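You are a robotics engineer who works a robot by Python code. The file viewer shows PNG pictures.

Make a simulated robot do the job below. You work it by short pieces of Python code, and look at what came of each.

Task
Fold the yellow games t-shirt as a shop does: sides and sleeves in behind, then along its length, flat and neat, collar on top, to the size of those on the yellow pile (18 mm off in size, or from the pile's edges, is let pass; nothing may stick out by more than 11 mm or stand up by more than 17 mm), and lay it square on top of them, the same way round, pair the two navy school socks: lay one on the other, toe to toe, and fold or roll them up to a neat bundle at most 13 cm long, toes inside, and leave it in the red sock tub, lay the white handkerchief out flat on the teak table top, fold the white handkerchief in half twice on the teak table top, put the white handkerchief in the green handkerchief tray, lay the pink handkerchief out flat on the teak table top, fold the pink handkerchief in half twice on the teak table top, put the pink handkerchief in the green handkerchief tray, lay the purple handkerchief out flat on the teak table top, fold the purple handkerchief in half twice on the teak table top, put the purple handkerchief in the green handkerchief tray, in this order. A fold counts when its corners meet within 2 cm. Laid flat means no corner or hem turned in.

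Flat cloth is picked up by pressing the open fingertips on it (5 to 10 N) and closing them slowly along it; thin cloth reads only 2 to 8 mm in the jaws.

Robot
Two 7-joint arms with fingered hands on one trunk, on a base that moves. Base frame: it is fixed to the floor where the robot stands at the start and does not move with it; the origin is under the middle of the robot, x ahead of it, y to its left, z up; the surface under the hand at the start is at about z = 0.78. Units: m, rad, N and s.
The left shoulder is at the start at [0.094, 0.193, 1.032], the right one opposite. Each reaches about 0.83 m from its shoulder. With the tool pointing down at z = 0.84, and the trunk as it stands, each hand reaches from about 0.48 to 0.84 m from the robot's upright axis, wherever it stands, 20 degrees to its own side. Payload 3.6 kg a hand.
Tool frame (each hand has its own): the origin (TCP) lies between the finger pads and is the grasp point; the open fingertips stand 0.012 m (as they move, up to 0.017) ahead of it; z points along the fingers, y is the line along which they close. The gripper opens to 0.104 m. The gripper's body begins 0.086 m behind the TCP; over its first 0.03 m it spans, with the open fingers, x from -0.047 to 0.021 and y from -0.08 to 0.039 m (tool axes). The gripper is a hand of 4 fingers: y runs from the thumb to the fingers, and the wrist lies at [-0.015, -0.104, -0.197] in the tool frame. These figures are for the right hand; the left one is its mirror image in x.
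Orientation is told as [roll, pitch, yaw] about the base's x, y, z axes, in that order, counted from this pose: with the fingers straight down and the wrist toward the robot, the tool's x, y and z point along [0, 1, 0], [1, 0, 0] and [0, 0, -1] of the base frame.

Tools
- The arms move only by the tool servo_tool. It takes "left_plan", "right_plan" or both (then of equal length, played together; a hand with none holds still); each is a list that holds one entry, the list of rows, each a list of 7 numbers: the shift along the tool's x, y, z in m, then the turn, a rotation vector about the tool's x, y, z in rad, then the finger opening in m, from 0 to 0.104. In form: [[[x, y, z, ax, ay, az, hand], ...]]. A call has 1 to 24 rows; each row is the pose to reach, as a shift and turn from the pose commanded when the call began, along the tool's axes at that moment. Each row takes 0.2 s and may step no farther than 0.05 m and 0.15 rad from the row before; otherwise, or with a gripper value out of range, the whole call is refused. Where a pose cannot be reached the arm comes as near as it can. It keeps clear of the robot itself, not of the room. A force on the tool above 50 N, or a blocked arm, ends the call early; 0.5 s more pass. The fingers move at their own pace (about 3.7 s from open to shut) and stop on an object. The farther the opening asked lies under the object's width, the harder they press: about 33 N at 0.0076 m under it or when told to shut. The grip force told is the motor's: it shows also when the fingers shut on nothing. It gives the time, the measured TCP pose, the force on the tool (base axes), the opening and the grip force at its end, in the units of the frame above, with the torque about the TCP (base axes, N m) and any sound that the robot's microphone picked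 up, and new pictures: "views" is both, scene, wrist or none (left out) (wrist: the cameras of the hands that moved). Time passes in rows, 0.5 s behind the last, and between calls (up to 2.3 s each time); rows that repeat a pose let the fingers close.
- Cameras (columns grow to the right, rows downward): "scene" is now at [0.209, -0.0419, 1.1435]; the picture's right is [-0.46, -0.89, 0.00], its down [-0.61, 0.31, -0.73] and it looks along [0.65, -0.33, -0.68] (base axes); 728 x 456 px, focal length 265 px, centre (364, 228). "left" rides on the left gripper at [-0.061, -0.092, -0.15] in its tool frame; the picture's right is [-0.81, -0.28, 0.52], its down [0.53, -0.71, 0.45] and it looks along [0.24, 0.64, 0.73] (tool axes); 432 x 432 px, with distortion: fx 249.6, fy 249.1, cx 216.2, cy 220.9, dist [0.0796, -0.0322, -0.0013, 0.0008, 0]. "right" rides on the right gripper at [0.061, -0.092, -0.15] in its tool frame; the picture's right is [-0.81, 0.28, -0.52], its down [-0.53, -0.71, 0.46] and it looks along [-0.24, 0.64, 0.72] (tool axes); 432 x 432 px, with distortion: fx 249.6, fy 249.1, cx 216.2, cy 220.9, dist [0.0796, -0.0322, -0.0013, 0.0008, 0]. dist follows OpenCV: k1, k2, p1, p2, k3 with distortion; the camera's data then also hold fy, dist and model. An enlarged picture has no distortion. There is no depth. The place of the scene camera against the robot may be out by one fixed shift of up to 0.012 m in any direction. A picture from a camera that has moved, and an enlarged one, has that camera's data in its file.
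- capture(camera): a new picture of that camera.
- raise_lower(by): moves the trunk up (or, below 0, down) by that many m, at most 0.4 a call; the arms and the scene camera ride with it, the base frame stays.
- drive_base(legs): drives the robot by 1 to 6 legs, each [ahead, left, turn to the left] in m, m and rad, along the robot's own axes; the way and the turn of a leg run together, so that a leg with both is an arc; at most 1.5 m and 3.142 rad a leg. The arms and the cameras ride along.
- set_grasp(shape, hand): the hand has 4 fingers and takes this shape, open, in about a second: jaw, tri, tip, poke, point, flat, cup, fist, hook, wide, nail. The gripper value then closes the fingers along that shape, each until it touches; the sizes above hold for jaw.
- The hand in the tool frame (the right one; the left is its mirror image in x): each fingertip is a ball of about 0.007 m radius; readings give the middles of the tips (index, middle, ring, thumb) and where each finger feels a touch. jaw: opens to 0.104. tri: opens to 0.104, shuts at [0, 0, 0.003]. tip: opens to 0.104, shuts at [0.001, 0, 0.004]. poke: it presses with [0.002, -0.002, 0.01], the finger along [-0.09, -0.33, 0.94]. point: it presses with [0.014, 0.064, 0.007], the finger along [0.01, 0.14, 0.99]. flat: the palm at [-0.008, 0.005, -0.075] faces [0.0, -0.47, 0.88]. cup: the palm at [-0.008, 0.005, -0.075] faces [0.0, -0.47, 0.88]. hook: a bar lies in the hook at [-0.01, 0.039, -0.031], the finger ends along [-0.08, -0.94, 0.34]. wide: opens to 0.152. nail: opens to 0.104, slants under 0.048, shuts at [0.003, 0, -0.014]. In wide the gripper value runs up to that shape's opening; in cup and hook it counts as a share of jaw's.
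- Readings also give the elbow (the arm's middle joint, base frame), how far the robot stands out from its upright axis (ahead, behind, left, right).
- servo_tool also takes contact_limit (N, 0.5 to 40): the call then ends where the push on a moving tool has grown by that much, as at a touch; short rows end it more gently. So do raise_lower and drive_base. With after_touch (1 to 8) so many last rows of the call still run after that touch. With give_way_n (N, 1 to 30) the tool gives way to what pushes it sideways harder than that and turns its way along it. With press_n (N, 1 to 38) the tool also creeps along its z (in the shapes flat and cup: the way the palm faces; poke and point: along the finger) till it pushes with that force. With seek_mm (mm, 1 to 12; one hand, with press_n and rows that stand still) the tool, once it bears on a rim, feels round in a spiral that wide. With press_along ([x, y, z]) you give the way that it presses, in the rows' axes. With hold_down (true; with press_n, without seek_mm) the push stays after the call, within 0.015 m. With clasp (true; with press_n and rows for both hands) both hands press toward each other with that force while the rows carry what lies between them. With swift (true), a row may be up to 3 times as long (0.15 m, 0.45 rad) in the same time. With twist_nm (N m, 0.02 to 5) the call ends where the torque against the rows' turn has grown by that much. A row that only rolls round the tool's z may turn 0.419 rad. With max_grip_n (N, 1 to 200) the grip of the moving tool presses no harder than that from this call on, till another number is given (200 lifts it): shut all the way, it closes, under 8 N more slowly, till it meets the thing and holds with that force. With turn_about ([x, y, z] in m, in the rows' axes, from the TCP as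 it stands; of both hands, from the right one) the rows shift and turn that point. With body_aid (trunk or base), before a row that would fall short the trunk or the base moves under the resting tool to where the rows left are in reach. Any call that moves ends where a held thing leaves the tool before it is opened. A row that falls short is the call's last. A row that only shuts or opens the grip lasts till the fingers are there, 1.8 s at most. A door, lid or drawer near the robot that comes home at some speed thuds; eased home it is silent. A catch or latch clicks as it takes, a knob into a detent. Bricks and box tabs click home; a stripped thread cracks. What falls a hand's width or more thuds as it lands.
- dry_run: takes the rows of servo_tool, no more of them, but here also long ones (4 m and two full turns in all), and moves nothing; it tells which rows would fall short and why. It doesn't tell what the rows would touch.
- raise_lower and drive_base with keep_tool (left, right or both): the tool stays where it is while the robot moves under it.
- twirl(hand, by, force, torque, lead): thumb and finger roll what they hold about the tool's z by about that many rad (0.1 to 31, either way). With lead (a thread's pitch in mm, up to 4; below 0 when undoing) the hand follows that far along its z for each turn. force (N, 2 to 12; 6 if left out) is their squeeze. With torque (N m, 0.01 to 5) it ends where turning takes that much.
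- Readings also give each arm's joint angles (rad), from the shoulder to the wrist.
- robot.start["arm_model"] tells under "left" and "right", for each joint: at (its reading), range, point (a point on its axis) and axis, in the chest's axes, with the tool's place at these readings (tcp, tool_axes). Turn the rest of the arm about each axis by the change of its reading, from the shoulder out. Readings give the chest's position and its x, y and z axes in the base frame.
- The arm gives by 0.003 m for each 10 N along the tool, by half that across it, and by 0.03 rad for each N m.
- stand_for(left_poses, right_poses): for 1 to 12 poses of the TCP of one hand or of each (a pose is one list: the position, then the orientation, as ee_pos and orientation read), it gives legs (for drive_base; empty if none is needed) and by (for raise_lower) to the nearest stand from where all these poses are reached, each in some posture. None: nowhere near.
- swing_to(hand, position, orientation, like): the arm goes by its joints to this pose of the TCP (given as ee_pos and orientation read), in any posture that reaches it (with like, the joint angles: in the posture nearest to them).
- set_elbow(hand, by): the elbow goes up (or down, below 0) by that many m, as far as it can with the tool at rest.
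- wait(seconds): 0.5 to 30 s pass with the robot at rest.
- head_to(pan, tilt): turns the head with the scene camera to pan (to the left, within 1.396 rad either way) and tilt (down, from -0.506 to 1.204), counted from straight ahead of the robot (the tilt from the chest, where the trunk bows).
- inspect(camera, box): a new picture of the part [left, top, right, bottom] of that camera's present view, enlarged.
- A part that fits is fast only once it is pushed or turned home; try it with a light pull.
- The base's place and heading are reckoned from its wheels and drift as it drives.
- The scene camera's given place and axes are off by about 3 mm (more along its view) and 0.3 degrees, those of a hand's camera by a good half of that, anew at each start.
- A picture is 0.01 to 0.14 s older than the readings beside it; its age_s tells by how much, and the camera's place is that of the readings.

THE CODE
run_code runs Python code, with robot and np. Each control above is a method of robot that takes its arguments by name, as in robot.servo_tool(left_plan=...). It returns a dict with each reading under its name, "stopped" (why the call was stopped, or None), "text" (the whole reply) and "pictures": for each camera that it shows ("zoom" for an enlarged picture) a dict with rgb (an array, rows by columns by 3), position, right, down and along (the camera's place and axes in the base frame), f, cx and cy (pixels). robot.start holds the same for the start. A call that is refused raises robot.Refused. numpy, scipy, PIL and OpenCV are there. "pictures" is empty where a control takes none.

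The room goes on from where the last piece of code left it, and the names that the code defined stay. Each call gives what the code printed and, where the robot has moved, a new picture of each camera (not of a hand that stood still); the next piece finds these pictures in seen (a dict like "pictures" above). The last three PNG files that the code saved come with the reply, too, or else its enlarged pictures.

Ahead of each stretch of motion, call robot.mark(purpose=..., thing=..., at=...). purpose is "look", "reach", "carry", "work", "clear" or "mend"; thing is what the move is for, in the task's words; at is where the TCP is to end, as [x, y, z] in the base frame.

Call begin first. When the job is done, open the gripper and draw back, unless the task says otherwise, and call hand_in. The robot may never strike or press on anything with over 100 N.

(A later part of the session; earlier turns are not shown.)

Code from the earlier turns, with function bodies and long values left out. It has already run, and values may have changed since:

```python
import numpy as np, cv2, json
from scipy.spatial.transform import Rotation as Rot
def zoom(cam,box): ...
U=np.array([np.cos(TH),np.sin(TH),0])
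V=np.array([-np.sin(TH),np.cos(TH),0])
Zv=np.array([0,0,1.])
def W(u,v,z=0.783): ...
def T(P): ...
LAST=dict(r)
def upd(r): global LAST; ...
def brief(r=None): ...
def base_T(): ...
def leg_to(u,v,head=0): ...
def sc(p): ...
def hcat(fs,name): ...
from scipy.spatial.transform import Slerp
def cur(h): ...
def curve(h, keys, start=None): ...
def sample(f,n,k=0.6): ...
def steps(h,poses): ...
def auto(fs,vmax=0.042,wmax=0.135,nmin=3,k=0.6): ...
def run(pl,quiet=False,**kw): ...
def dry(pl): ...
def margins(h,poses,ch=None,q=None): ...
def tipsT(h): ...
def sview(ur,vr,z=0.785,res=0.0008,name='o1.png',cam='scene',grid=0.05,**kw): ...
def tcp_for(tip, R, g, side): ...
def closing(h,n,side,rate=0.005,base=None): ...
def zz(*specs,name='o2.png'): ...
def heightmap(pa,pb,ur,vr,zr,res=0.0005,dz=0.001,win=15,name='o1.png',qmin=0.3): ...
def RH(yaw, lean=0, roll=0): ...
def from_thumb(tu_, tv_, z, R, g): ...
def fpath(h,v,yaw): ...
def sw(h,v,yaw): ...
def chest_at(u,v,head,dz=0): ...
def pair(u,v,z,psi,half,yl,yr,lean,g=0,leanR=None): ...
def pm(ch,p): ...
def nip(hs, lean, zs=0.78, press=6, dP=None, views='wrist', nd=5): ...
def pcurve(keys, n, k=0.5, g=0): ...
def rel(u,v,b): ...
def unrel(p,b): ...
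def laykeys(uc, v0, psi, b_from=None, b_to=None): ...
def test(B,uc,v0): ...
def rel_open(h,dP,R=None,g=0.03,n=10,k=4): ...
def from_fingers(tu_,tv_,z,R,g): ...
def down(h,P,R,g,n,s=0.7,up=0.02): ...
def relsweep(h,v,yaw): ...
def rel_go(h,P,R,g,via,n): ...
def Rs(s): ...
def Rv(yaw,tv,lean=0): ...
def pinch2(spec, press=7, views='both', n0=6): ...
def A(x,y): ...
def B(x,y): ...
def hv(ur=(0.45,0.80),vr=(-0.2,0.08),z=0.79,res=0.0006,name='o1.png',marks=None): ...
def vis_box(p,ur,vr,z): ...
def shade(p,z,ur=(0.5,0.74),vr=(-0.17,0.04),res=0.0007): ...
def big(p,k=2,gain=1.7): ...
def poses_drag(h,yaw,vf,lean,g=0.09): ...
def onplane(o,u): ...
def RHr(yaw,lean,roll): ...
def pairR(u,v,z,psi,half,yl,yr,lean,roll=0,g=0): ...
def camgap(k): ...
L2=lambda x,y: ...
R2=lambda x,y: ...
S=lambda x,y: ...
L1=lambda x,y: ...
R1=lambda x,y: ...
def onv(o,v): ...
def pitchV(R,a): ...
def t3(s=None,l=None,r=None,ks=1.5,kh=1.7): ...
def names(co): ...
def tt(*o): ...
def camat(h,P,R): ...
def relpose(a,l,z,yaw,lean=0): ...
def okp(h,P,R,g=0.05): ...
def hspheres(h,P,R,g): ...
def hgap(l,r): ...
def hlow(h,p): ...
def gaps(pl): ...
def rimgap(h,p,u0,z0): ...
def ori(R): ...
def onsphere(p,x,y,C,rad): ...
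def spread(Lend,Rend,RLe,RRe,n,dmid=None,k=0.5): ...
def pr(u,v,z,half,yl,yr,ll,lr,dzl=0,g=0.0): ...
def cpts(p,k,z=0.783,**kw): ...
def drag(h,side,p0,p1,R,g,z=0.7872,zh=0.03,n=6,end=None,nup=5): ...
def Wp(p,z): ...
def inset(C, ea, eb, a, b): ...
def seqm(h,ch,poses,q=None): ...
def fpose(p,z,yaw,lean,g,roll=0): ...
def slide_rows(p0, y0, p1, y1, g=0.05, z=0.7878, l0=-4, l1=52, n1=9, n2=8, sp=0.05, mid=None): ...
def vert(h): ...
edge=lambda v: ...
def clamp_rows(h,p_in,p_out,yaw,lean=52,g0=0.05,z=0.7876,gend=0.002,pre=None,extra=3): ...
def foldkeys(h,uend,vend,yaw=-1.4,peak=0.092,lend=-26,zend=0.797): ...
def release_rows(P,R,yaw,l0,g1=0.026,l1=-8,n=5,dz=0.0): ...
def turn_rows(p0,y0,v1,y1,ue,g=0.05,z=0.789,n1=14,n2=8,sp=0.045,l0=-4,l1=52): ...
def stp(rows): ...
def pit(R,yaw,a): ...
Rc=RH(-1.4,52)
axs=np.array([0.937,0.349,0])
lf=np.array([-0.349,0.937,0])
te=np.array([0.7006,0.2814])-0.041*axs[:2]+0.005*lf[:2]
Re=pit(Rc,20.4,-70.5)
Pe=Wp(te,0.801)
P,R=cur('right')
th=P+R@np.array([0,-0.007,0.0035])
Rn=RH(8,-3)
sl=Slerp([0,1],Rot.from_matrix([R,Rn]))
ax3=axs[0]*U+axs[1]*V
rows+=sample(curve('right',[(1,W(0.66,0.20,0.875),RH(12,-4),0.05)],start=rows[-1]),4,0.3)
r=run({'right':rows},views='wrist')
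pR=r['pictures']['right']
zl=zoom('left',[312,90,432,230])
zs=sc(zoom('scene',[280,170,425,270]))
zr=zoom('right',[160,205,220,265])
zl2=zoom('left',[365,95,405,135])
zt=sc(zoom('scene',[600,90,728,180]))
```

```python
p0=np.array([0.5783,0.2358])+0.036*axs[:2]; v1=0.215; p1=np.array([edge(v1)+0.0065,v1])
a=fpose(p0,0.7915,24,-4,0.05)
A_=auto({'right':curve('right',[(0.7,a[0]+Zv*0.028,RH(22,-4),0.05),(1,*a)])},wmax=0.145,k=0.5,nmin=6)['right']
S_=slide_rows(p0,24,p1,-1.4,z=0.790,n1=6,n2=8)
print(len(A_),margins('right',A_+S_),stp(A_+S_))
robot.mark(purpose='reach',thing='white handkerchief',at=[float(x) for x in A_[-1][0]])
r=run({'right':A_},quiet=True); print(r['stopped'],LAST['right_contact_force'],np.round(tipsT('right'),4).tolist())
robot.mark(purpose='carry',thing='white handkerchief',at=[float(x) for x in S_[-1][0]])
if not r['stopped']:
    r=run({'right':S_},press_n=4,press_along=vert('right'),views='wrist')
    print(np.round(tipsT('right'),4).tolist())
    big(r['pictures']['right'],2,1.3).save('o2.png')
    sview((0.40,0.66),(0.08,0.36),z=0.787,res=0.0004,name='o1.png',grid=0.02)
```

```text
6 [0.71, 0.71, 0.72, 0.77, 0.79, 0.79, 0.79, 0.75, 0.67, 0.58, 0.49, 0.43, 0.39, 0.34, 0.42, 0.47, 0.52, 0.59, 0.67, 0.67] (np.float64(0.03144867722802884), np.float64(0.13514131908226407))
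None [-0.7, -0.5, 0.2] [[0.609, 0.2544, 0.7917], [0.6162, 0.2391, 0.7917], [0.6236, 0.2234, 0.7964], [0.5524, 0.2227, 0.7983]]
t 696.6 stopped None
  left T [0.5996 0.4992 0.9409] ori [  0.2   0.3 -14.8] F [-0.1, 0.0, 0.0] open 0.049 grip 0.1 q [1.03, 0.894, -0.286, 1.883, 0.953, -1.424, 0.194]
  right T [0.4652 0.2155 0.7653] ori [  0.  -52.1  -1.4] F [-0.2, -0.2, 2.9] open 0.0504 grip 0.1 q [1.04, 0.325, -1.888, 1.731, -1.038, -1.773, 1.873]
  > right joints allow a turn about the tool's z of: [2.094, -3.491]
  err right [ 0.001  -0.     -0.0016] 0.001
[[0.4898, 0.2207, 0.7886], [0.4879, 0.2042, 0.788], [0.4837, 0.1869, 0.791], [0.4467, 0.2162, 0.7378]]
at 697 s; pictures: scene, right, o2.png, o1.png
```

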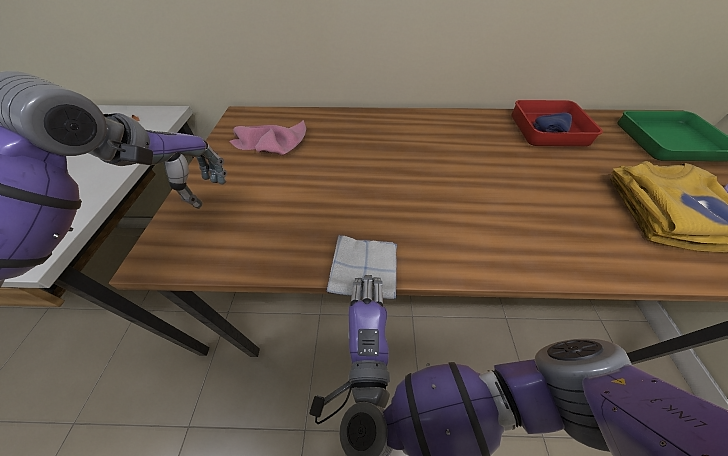

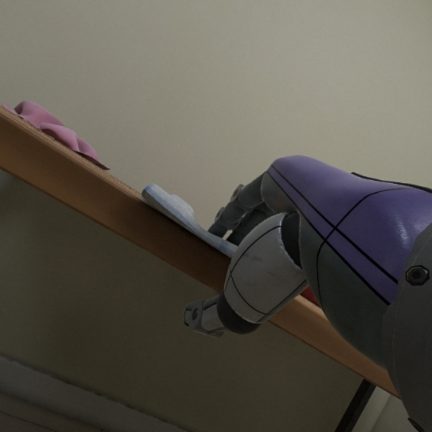

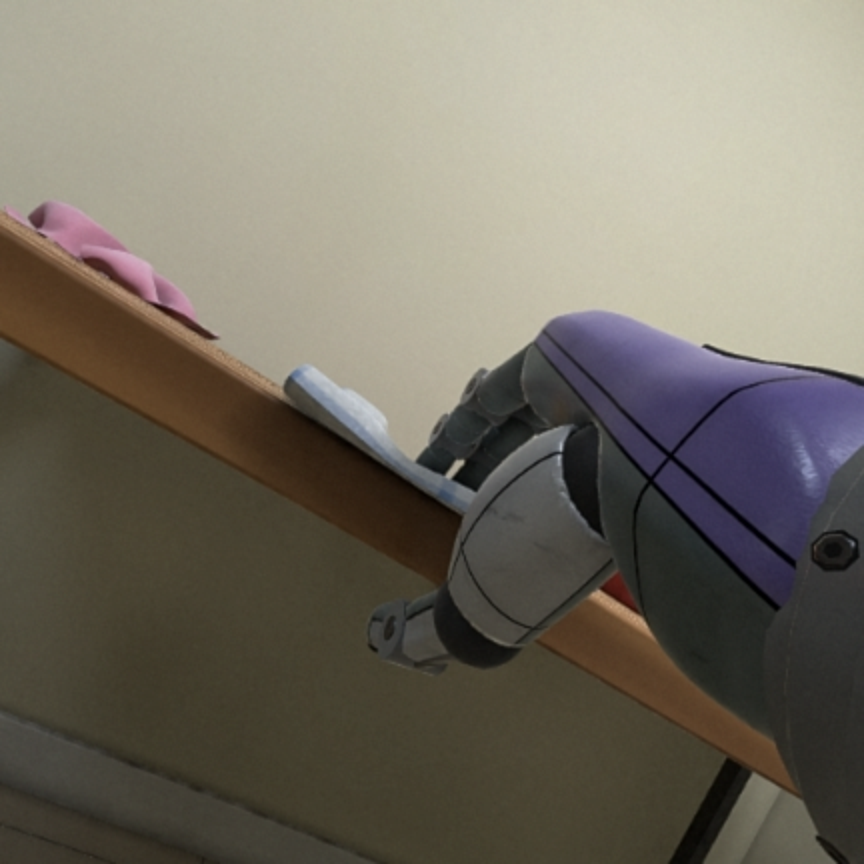

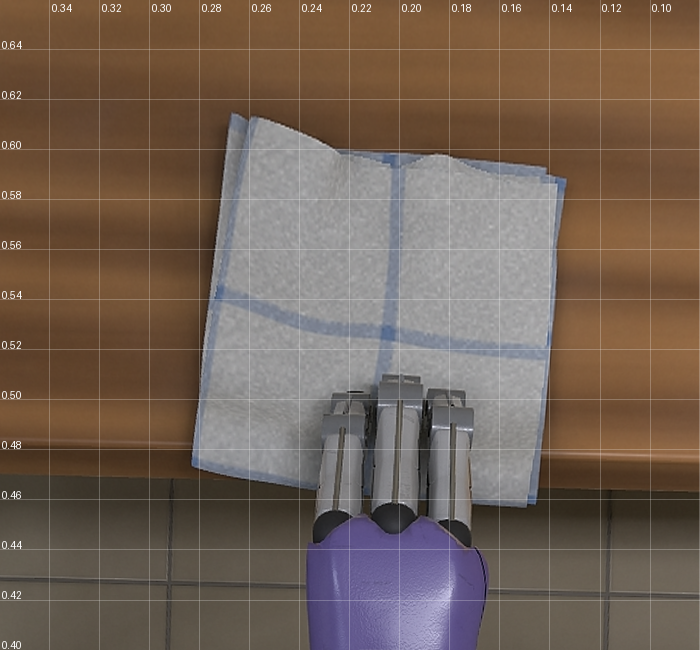

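```python
pin=np.array([edge(v1)+0.0065,v1]); pout=np.array([edge(v1)-0.001,v1])
rows=clamp_rows('right',pin,pout,-1.4,z=0.7882,gend=0.002,extra=2)
robot.mark(purpose='reach',thing='white handkerchief',at=[float(x) for x in rows[-1][0]])
r=run({'right':rows},views='wrist'); print(np.round(tipsT('right'),4).tolist(),T(LAST['right_elbow']))
big(r['pictures']['right'],2,1.4).save('o2.png')
cp=(W(0.66,0.06,1.0),RH(-1.4,45),0.0)
f=curve('right',[(0.15,cur('right')[0]+Zv*0.035+U*0.003,RH(-1.4,52),0),(0.45,W(0.53,0.18,0.91),RH(-1.4,52),0),(1,*cp)])
up=sample(f,12,0.6); print(margins('right',up),steps('right',up)); dry({'right':up})
```

```text
t 699.3 stopped None
  left T [0.5993 0.4992 0.9409] ori [  0.2   0.3 -14.8] F [0.1, 0.0, -0.1] open 0.049 grip 0.1 q [1.031, 0.895, -0.286, 1.883, 0.953, -1.424, 0.195]
  right T [0.4713 0.2157 0.7857] ori [ -0.1 -52.   -1.3] F [-0.6, -0.1, 5.3] open 0.0 grip 33.1 q [1.005, 0.36, -1.794, 1.806, -1.077, -1.721, 1.784]
  > right joints allow a turn about the tool's z of: [2.094, -3.316]
  err right [-0.0002  0.0005  0.0016] 0.001
[[0.4796, 0.2217, 0.788], [0.479, 0.2038, 0.7881], [0.4741, 0.1874, 0.7882], [0.466, 0.2152, 0.771]] [ 0.27581885 -0.06938273  0.91      ]
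[0.65, 0.62, 0.55, 0.45, 0.36, 0.3, 0.26, 0.25, 0.26, 0.29, 0.33, 0.36] (np.float64(0.04415312604799406), np.float64(0.024652087962771244))
every row is in reach
right fingertips at the last pose, as now bent (base frame): [[0.66, -0.118, 0.998], [0.655, -0.134, 0.998], [0.645, -0.147, 0.999], [0.646, -0.123, 0.988]]
at 700 s; pictures: scene, right, o2.png
```

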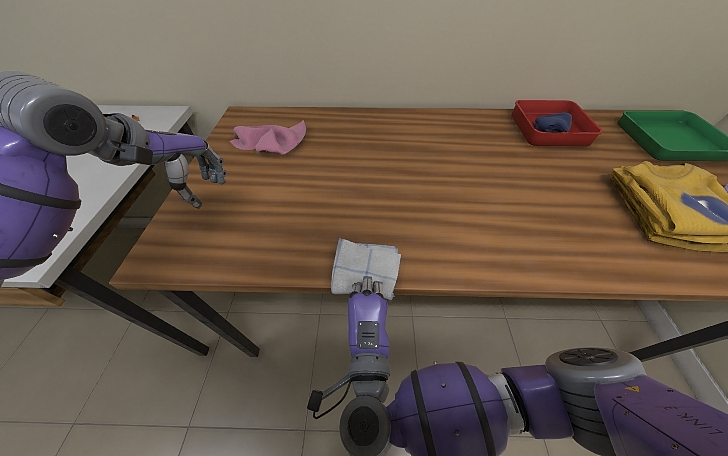

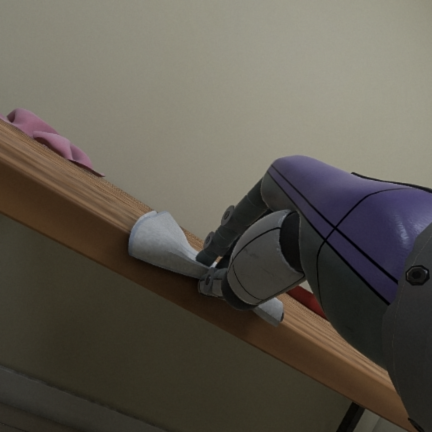

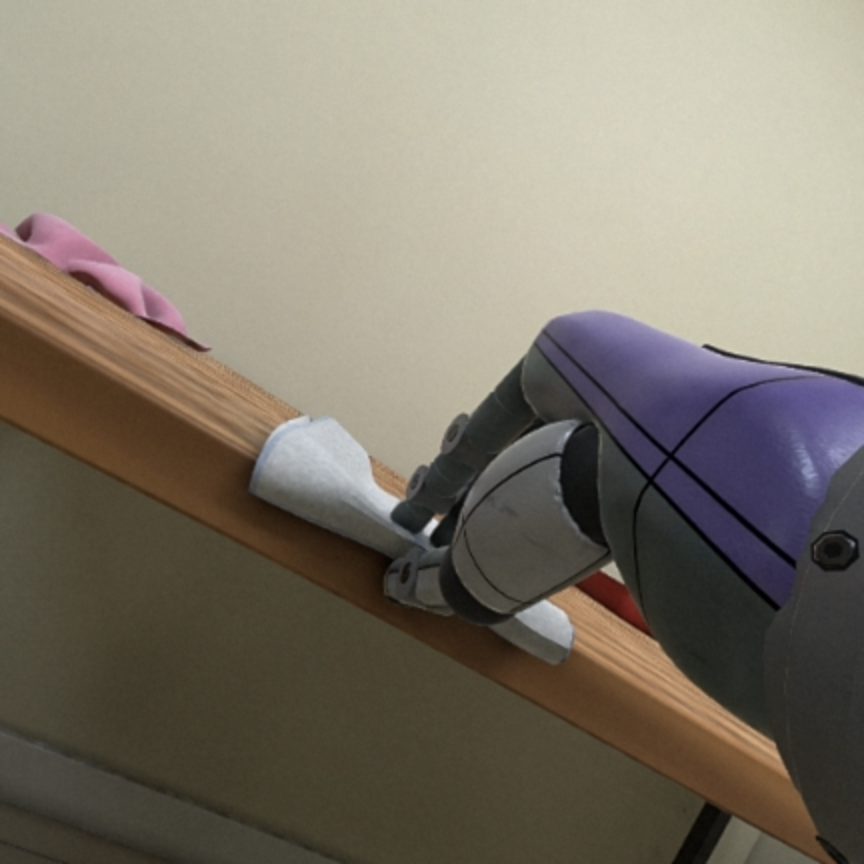

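```python
robot.mark(purpose='carry',thing='white handkerchief',at=[float(x) for x in up[-1][0]])
r=run({'right':up},views='wrist'); print(T(LAST['right_elbow']),T(LAST['left_elbow']),LAST['stands out'])
big(r['pictures']['right'],2,1.3).save('o2.png')
cpts(zt,1,0.82,FL=(203,108),FR=(545,112),NL=(415,312)); cpts(zt,1,0.78,bFL=(168,172),bNL=(370,356))
```

```text
t 703.0 stopped None
  left T [0.5996 0.4993 0.9407] ori [  0.2   0.3 -14.8] F [0.0, -0.2, 0.1] open 0.049 grip 0.1 q [1.031, 0.895, -0.286, 1.883, 0.953, -1.424, 0.195]
  right T [0.6605 0.0578 0.9975] ori [  0.1 -45.1  -1.4] F [-0.9, -0.5, 0.0] open 0.0 grip 33.1 q [1.449, 0.883, -1.26, 2.149, -0.237, -1.23, 1.461]
  > right joints allow a turn about the tool's z of: [2.269, -1.396]
  err right [ 0.0005 -0.0022 -0.0025] 0.002
[ 0.31604431 -0.20973554  1.058     ] [0.25919906 0.63717568 1.017     ] [0.62, 0.26, 0.51, 0.48]
{'FL': [1.1117, -0.6808], 'FR': [1.1049, -0.9055], 'NL': [0.8852, -0.6622]}
{'bFL': [1.1008, -0.6806], 'bNL': [0.8977, -0.6799]}
at 703 s; pictures: scene, right, o2.png
```

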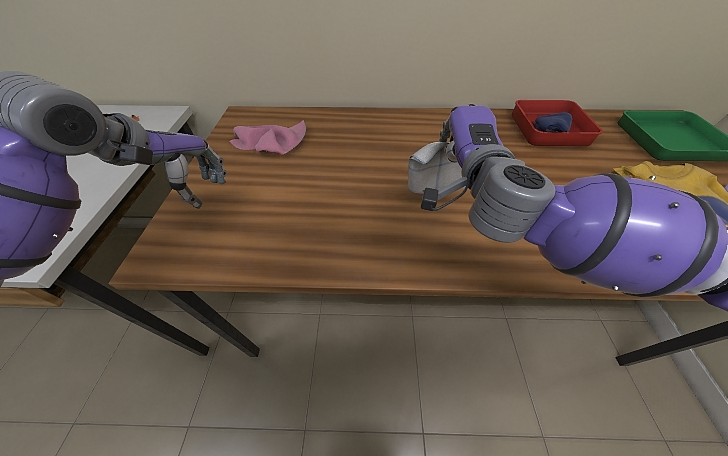

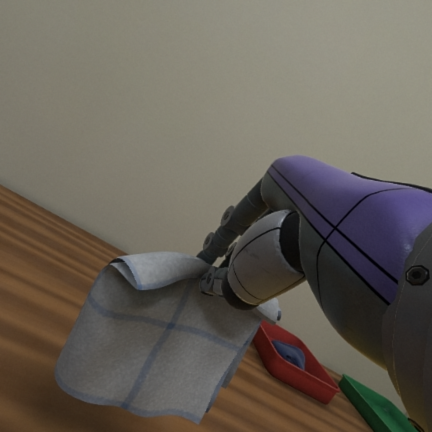

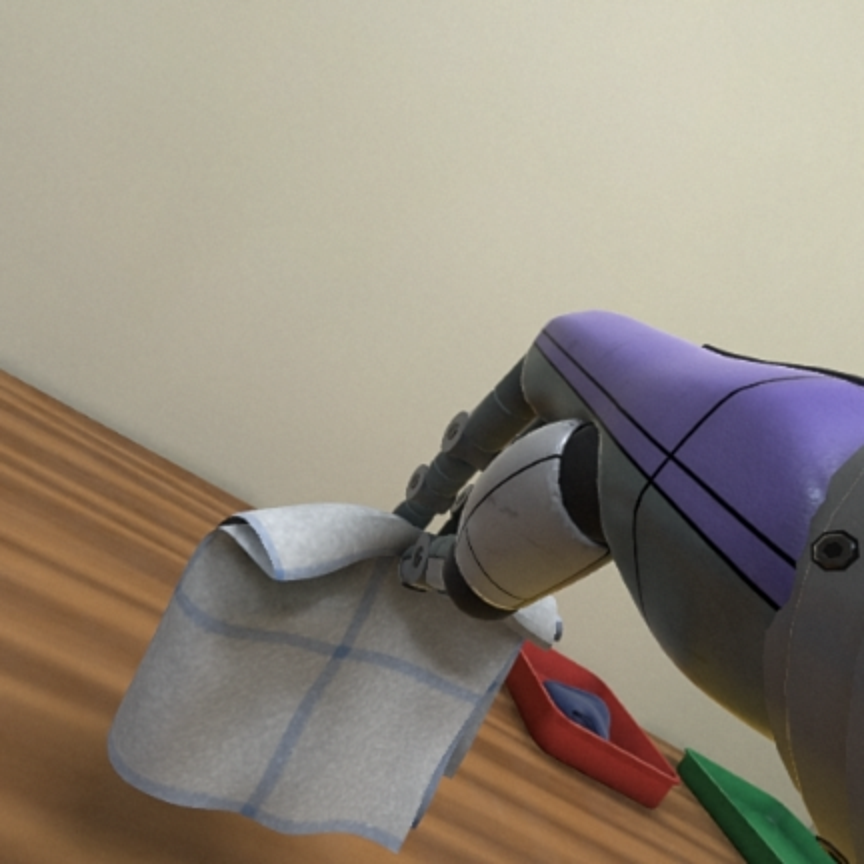

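```python
robot.mark(purpose='carry',thing='white handkerchief',at=[float(x) for x in W(0.83,-0.74,1.0)])
r=upd(robot.drive_base(legs=[leg_to(0.235,-0.58,-1.4)])); brief(r); print(base_T())
hv((0.44,1.2),(-1.0,-0.35),z=0.82,res=0.0012)
```

```text
t 710.5 stopped None
  left T [ 0.781  -0.2787  0.9408] ori [  0.2   0.3 -16.3] F [-0.1, -0.2, 0.0] open 0.049 grip 0.0 q [1.031, 0.895, -0.286, 1.883, 0.953, -1.424, 0.195]
  right T [ 0.8292 -0.7211  0.9974] ori [  0.1 -45.1  -3. ] F [-1.0, -0.6, -0.1] open 0.0 grip 32.7 q [1.447, 0.883, -1.26, 2.15, -0.237, -1.232, 1.461]
(np.float64(0.23163586776332695), np.float64(-0.5581700769170007), np.float64(-1.7606211924639437))
at 711 s; pictures: scene, right, left, o1.png
```

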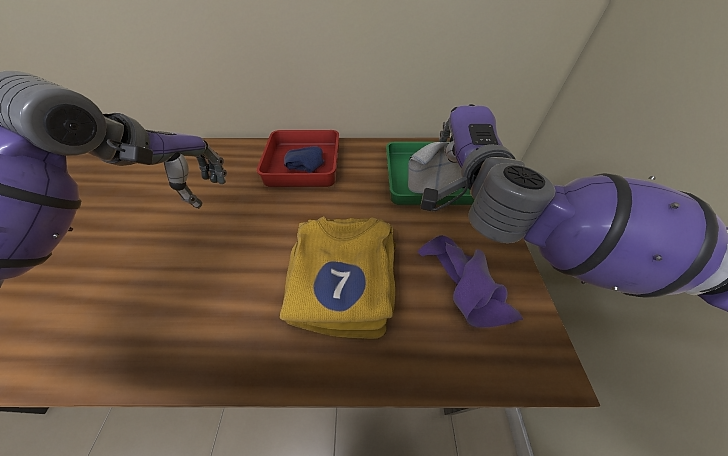

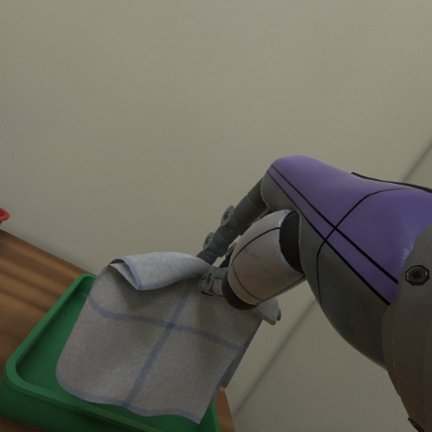

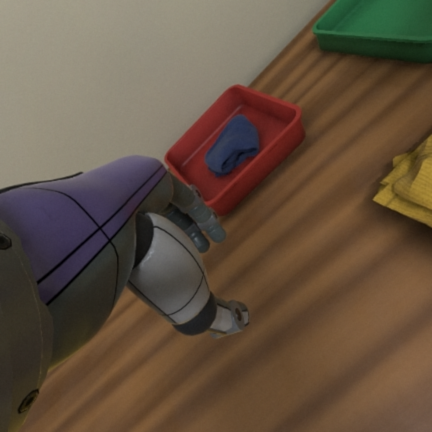

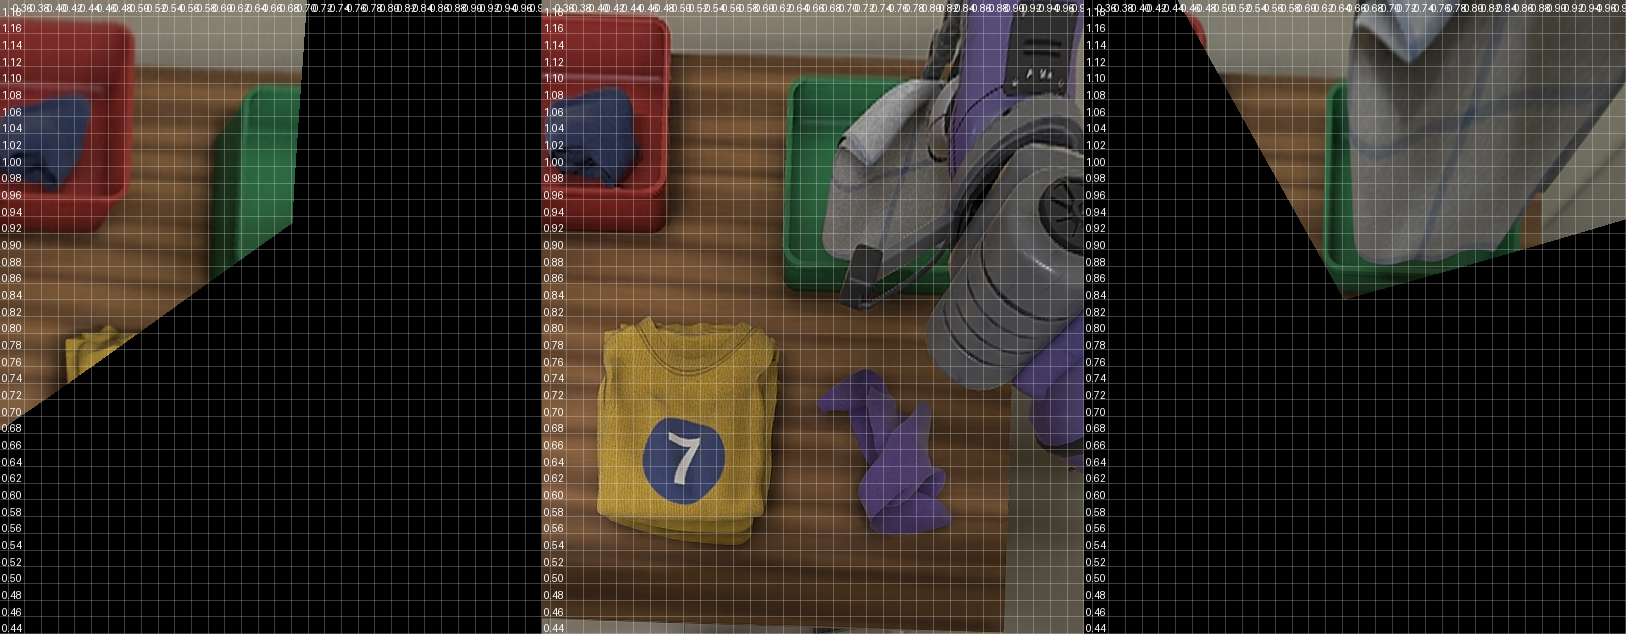

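```python
pR=robot.capture(camera='right')['pictures']['right']; zs=sc(zoom('scene',[380,125,500,215])); big(zs,1,1.2).save('o1.png'); big(pR,2,1.3).save('o2.png')
for u,z,l in((1.05,0.90,45),(1.04,0.89,50),(1.02,0.86,45),(0.99,0.83,38),(0.957,0.802,30),(0.957,0.802,35),(0.95,0.80,15),(0.94,0.81,5)):
    p=(W(u,-0.745,z),RH(-1.5,l),0.0); print(u,z,l,margins('right',[p]),okp('right',*p[:2]),rimgap('right',p,0.88,0.82),hlow('right',p))
```

```text
1.05 0.9 45 [0.71] True 0.099 0.884
1.04 0.89 50 [0.71] True 0.075 0.871
1.02 0.86 45 [0.76] True 0.064 0.844
0.99 0.83 38 [0.85] True 0.033 0.815
0.957 0.802 30 [0.91] True -0.003 0.788
0.957 0.802 35 [0.91] True -0.005 0.788
0.95 0.8 15 [0.9] True 0.005 0.787
0.94 0.81 5 [0.87] True 0.02 0.798
at 711 s; pictures: scene, o1.png, o2.png
```

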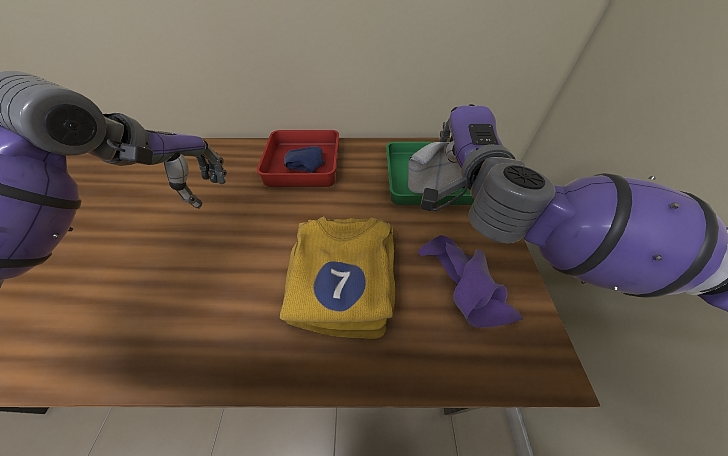

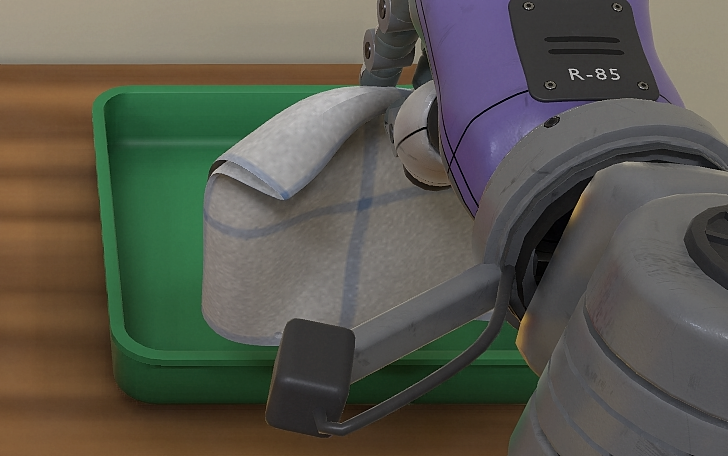

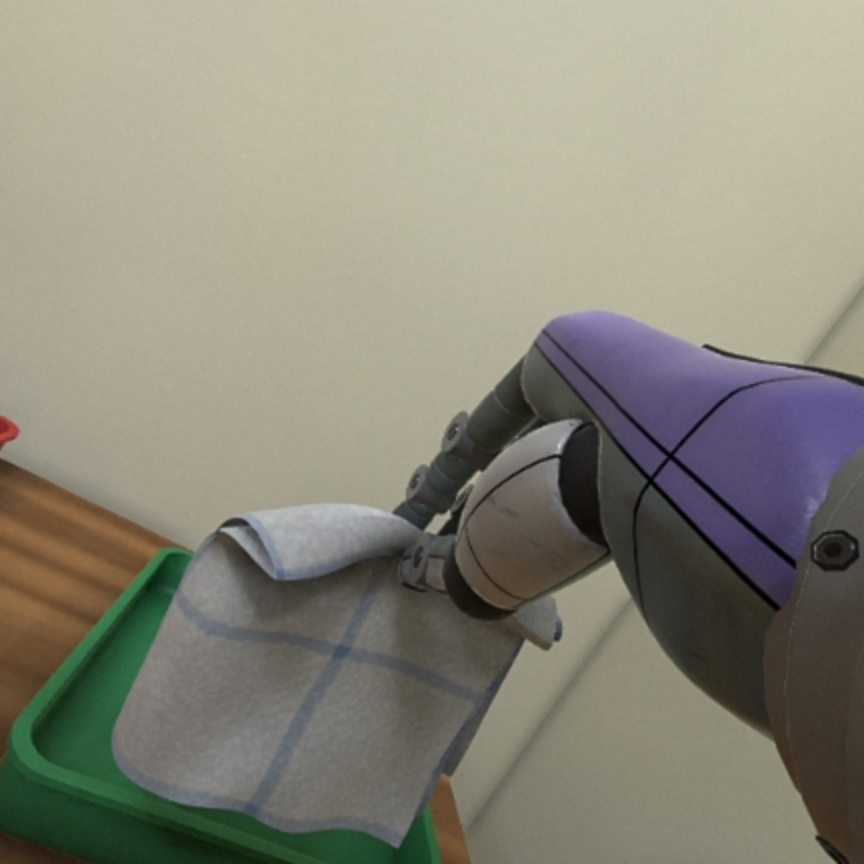

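```python
P=cur('right')[0]
for n,a,b in(('cross',(364,203),(341,652)),('lowL',(217,333),(125,775)),('creaseL',(285,198),(280,578))):
    X,e=tt((zs,*a),(pR,b[0]/2,b[1]/2)); print(n,np.round(X-T(P),3),e)
print(tt((zs,100,97),(pR,165/2,551/2)),tt((zs,118,348),(pR,14/2,742/2)))
```

```text
cross [ 0.03  -0.011 -0.068] 0.0005
lowL [ 0.041  0.036 -0.156] 0.0036
creaseL [-0.015  0.038 -0.029] 0.0013
(array([ 1.0946, -0.6483,  0.8188]), np.float64(0.0038)) (array([ 0.8843, -0.6412,  0.8231]), np.float64(0.001))
at 711 s; pictures: none, as the robot has not moved
```

```python
vv=-0.752
K=[(0.3,W(0.96,-0.745,0.995),RH(-2,45),0),(0.5,W(1.025,vv,0.935),RH(-1.5,45),0),(0.65,W(1.008,vv,0.888),RH(-1.5,45),0),(0.8,W(0.972,vv,0.848),RH(-1.5,40),0),(0.92,W(0.95,vv,0.822),RH(-1.5,28),0),(1,W(0.956,vv,0.809),RH(-1.5,20),0)]
rows=sample(curve('right',K),20,0.35); print(steps('right',rows),min(margins('right',rows)),[rimgap('right',p,0.882,0.822) for p in rows[-6:]])
robot.mark(purpose='carry',thing='white handkerchief',at=[float(x) for x in rows[-1][0]])
r=run({'right':rows},views='wrist'); big(r['pictures']['right'],2,1.3).save('o2.png')
zs=sc(zoom('scene',[380,125,500,215])); big(zs,1,1.2).save('o1.png')
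```

```text
(np.float64(0.031203846325603215), np.float64(0.08176547751942484)) 0.43 [0.03, 0.018, 0.01, 0.006, 0.005, 0.007]
t 715.2 stopped None
  left T [ 0.7811 -0.279   0.9407] ori [  0.2   0.3 -16.3] F [0.0, -0.3, -0.2] open 0.049 grip 0.1 q [1.031, 0.895, -0.286, 1.885, 0.953, -1.426, 0.195]
  right T [ 0.9558 -0.7522  0.8089] ori [  0.1 -20.2  -1.7] F [-0.7, -0.7, 0.6] open 0.0 grip 33.4 q [1.564, 0.538, -1.428, 1.141, 0.262, -0.639, 1.237]
  > right joints allow a turn about the tool's z of: [1.396, -0.524]
  err right [-0.0002 -0.0002 -0.0001] 0.005
at 715 s; pictures: scene, right, o2.png, o1.png
```

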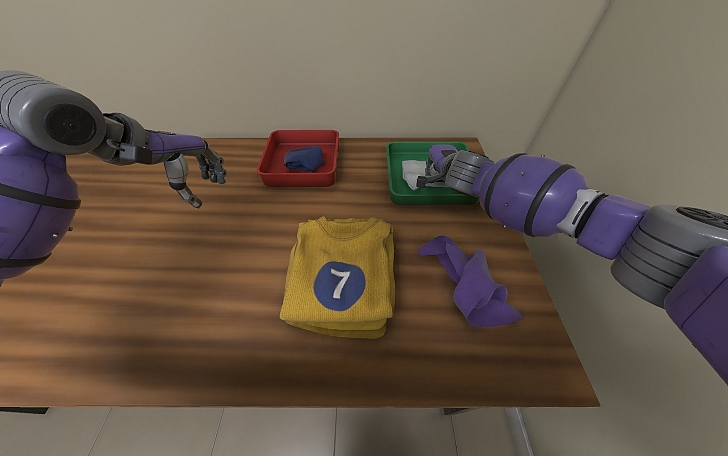

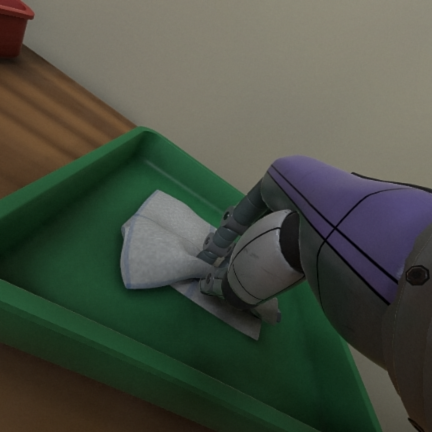

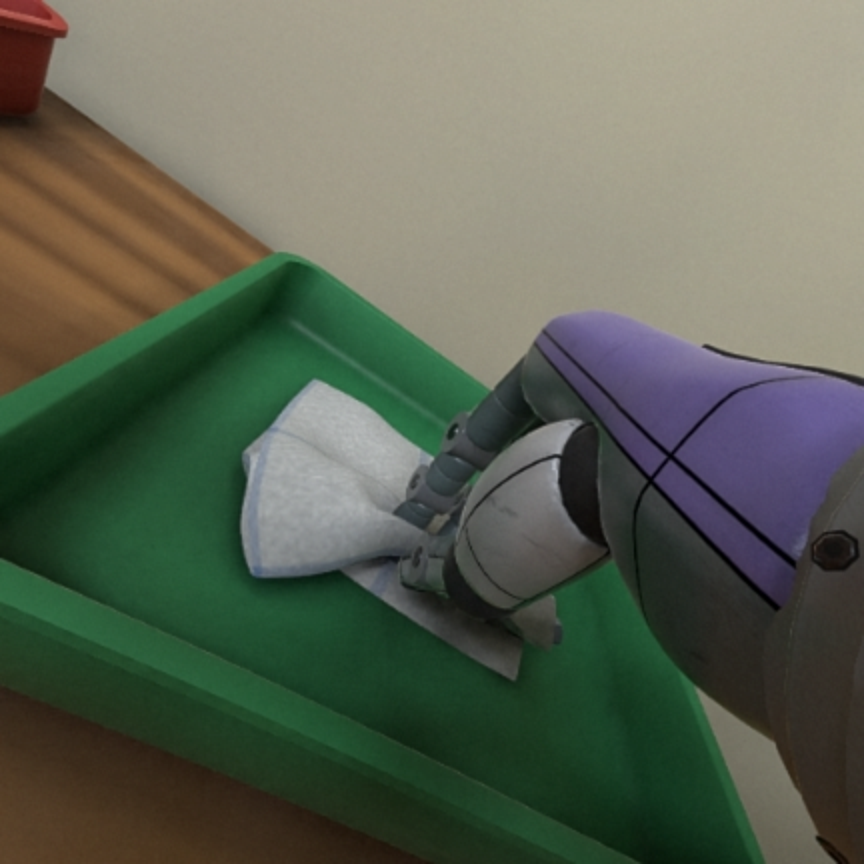

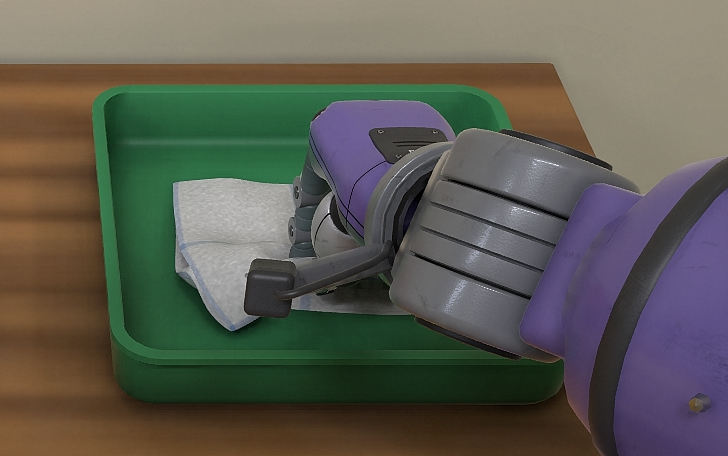

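```python
pR=r['pictures']['right']
print('farL',tt((zs,174,183),(pR,315/2,380/2)),'flap tip',tt((zs,232,331),(pR,255/2,576/2)),'left bend',tt((zs,177,268),(pR,243/2,455/2)),'ridge',tt((zs,181,245),(pR,270/2,428/2)))
cpts(pR,2,0.789,bendR=(517,680),bendM=(380,592),floorFL=(290,322))
zr=zoom('right',[110,180,300,350]); big(zr,2,1.5).save('o2.png')
```

```text
farL (array([ 1.0598, -0.6927,  0.784 ]), np.float64(0.0021)) flap tip (array([ 0.9096, -0.7027,  0.8092]), np.float64(0.0002)) left bend (array([ 0.9692, -0.6833,  0.7953]), np.float64(0.0032)) ridge (array([ 0.9861, -0.6866,  0.798 ]), np.float64(0.0026))
{'bendR': [0.9359, -0.8097], 'bendM': [0.9428, -0.7477], 'floorFL': [1.0884, -0.664]}
at 715 s; pictures: o2.png
```

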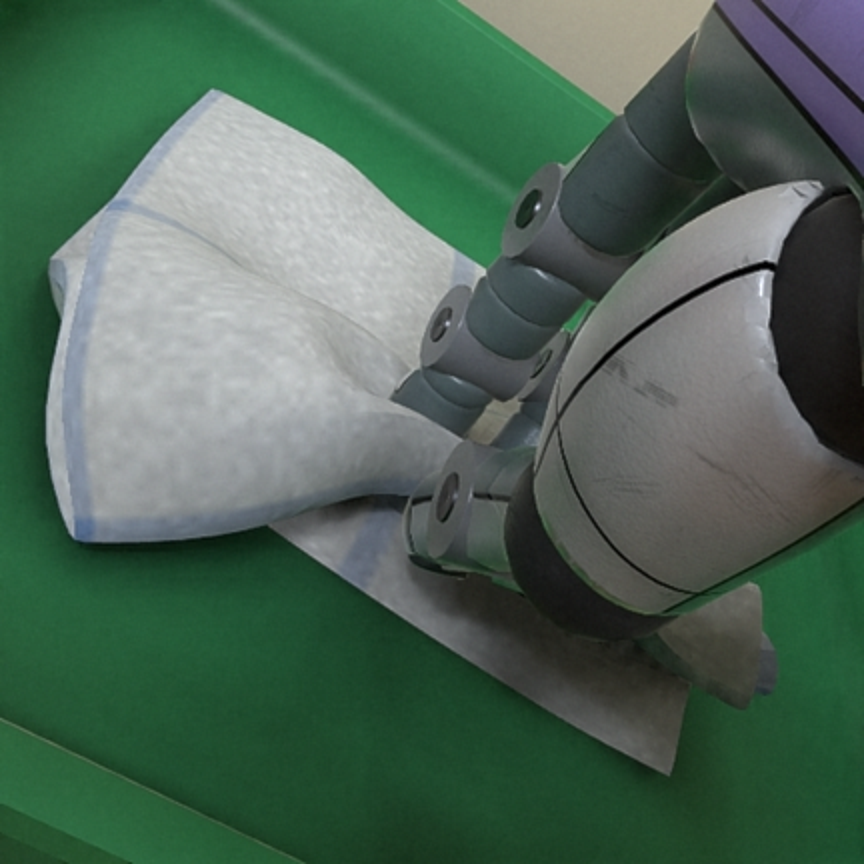

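```python
K=[(0.5,W(0.944,vv,0.820),RH(-1.5,10),0),(1,W(0.926,vv,0.818),RH(-1.5,0),0)]
rows=sample(curve('right',K),6,0.4); print(steps('right',rows),margins('right',rows),[rimgap('right',p,0.882,0.822) for p in rows])
robot.mark(purpose='carry',thing='white handkerchief',at=[float(x) for x in rows[-1][0]])
r=run({'right':rows},views='wrist'); zr=zoom('right',[100,150,320,360]); big(zr,2,1.5).save('o2.png')
zs=sc(zoom('scene',[380,125,500,215])); big(zs,1,1.2).save('o1.png')
```

```text
(np.float64(0.0064935823930109375), np.float64(0.07140122151717468)) [0.93, 0.93, 0.92, 0.9, 0.89, 0.88] [0.012, 0.018, 0.023, 0.023, 0.018, 0.014]
t 717.0 stopped None
  left T [ 0.781  -0.279   0.9403] ori [  0.2   0.3 -16.3] F [0.2, -0.2, 0.0] open 0.049 grip 0.1 q [1.031, 0.895, -0.284, 1.883, 0.953, -1.426, 0.195]
  right T [ 0.9261 -0.7519  0.8183] ori [-0.2  0.2 -1.4] F [-0.7, -0.2, -0.1] open 0.0 grip 33.5 q [1.737, 0.503, -1.522, 1.061, 0.923, -0.838, 0.787]
  > right joints allow a turn about the tool's z of: [1.047, -0.873]
  err right [0.0001 0.0001 0.0003] 0.006
at 717 s; pictures: scene, right, o2.png, o1.png
```

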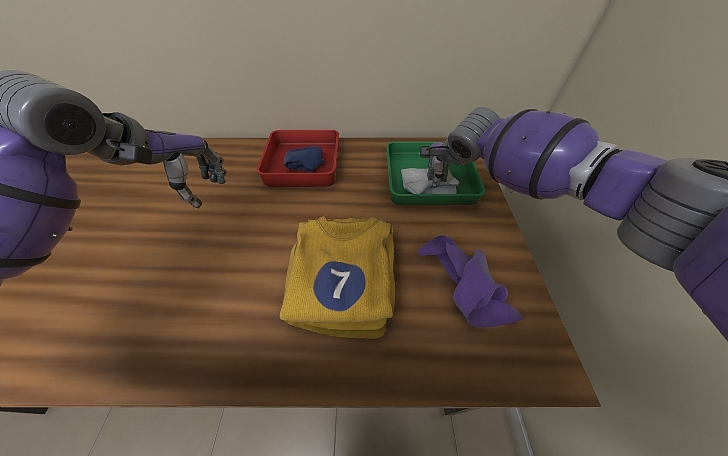

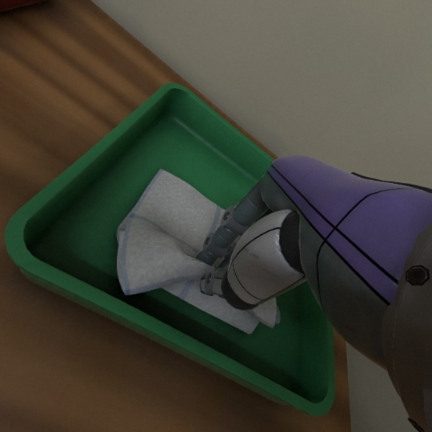

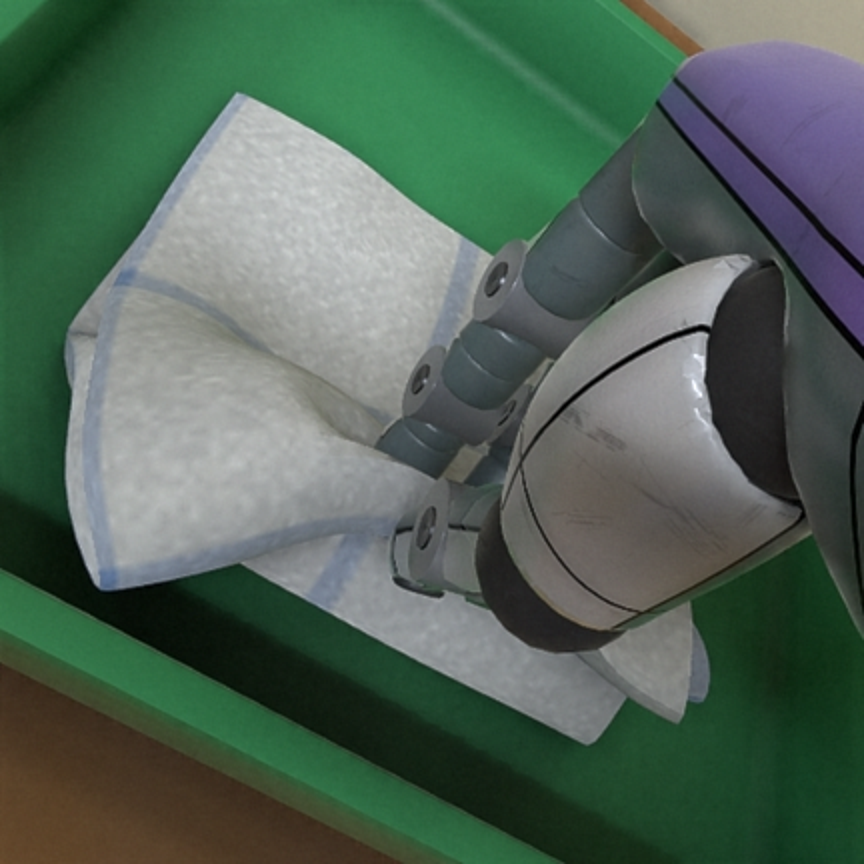

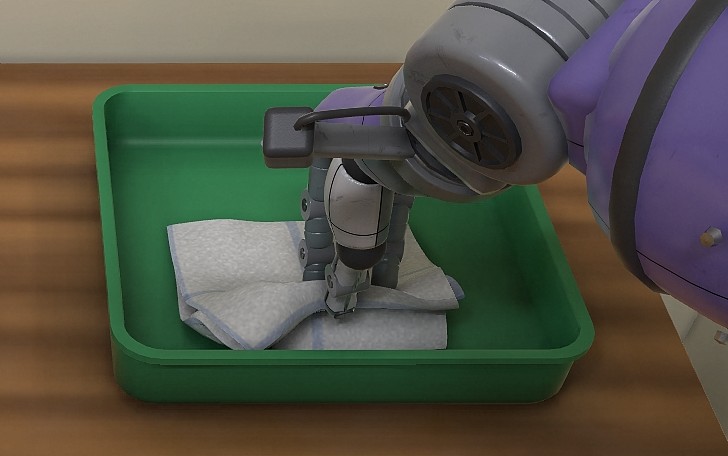

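```python
for l in (10,15,20,25,30):
    p=(W(1.06,vv,0.945),RH(-1.5,l),0.0); print(l,margins('right',[p]),okp('right',*p[:2]))
K=[(0.45,W(0.965,vv,0.925),RH(-1.5,10),0),(0.75,W(1.02,vv,0.955),RH(-1.5,20),0),(1,W(1.052,vv,0.948),RH(-1.5,26),0)]
rows=sample(curve('right',K),10,0.5); print(steps('right',rows),margins('right',rows)); dry({'right':rows})
```

```text
10 [-0.034] False
15 [-0.023] False
20 [0.33] True
25 [0.56] True
30 [0.68] True
(np.float64(0.029623240966644877), np.float64(0.07403352083706914)) [0.92, 0.94, 0.94, 0.93, 0.91, 0.86, 0.81, 0.77, 0.73, 0.7]
every row is in reach
right fingertips at the last pose, as now bent (base frame): [[0.819, -1.002, 0.947], [0.813, -1.021, 0.946], [0.803, -1.033, 0.948], [0.803, -1.008, 0.942]]
at 717 s; pictures: scene
```

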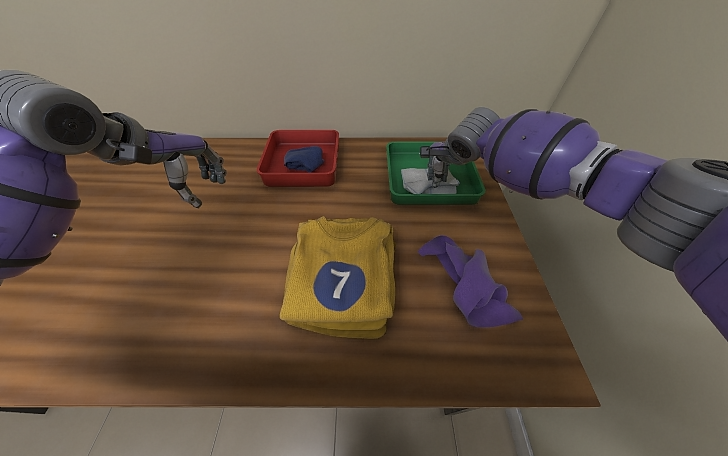

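```python
robot.mark(purpose='mend',thing='white handkerchief',at=[float(x) for x in rows[-1][0]])
r=run({'right':rows},views='wrist'); pR=r['pictures']['right']; big(pR,2,1.4).save('o2.png')
zs=sc(zoom('scene',[370,100,510,215])); big(zs,1,1.2).save('o1.png')
zl=zoom('left',[300,0,432,100]); big(zl,1.5,1.2).save('o3.png')
```

```text
t 719.6 stopped None
  left T [ 0.781  -0.2791  0.9409] ori [  0.2   0.3 -16.3] F [-0.1, -0.2, 0.0] open 0.049 grip 0.0 q [1.033, 0.895, -0.284, 1.885, 0.955, -1.426, 0.195]
  right T [ 1.0515 -0.7526  0.9477] ori [  0.2 -25.9  -1.3] F [-1.0, -0.4, -0.2] open 0.0 grip 32.8 q [1.838, 0.346, -1.424, 0.742, 0.649, -0.522, 0.846]
  > right joints allow a turn about the tool's z of: [0.698, -0.175]
  err right [-0.0005 -0.0006 -0.0003] 0.007
at 720 s; pictures: scene, right, o2.png, o1.png, o3.png
```

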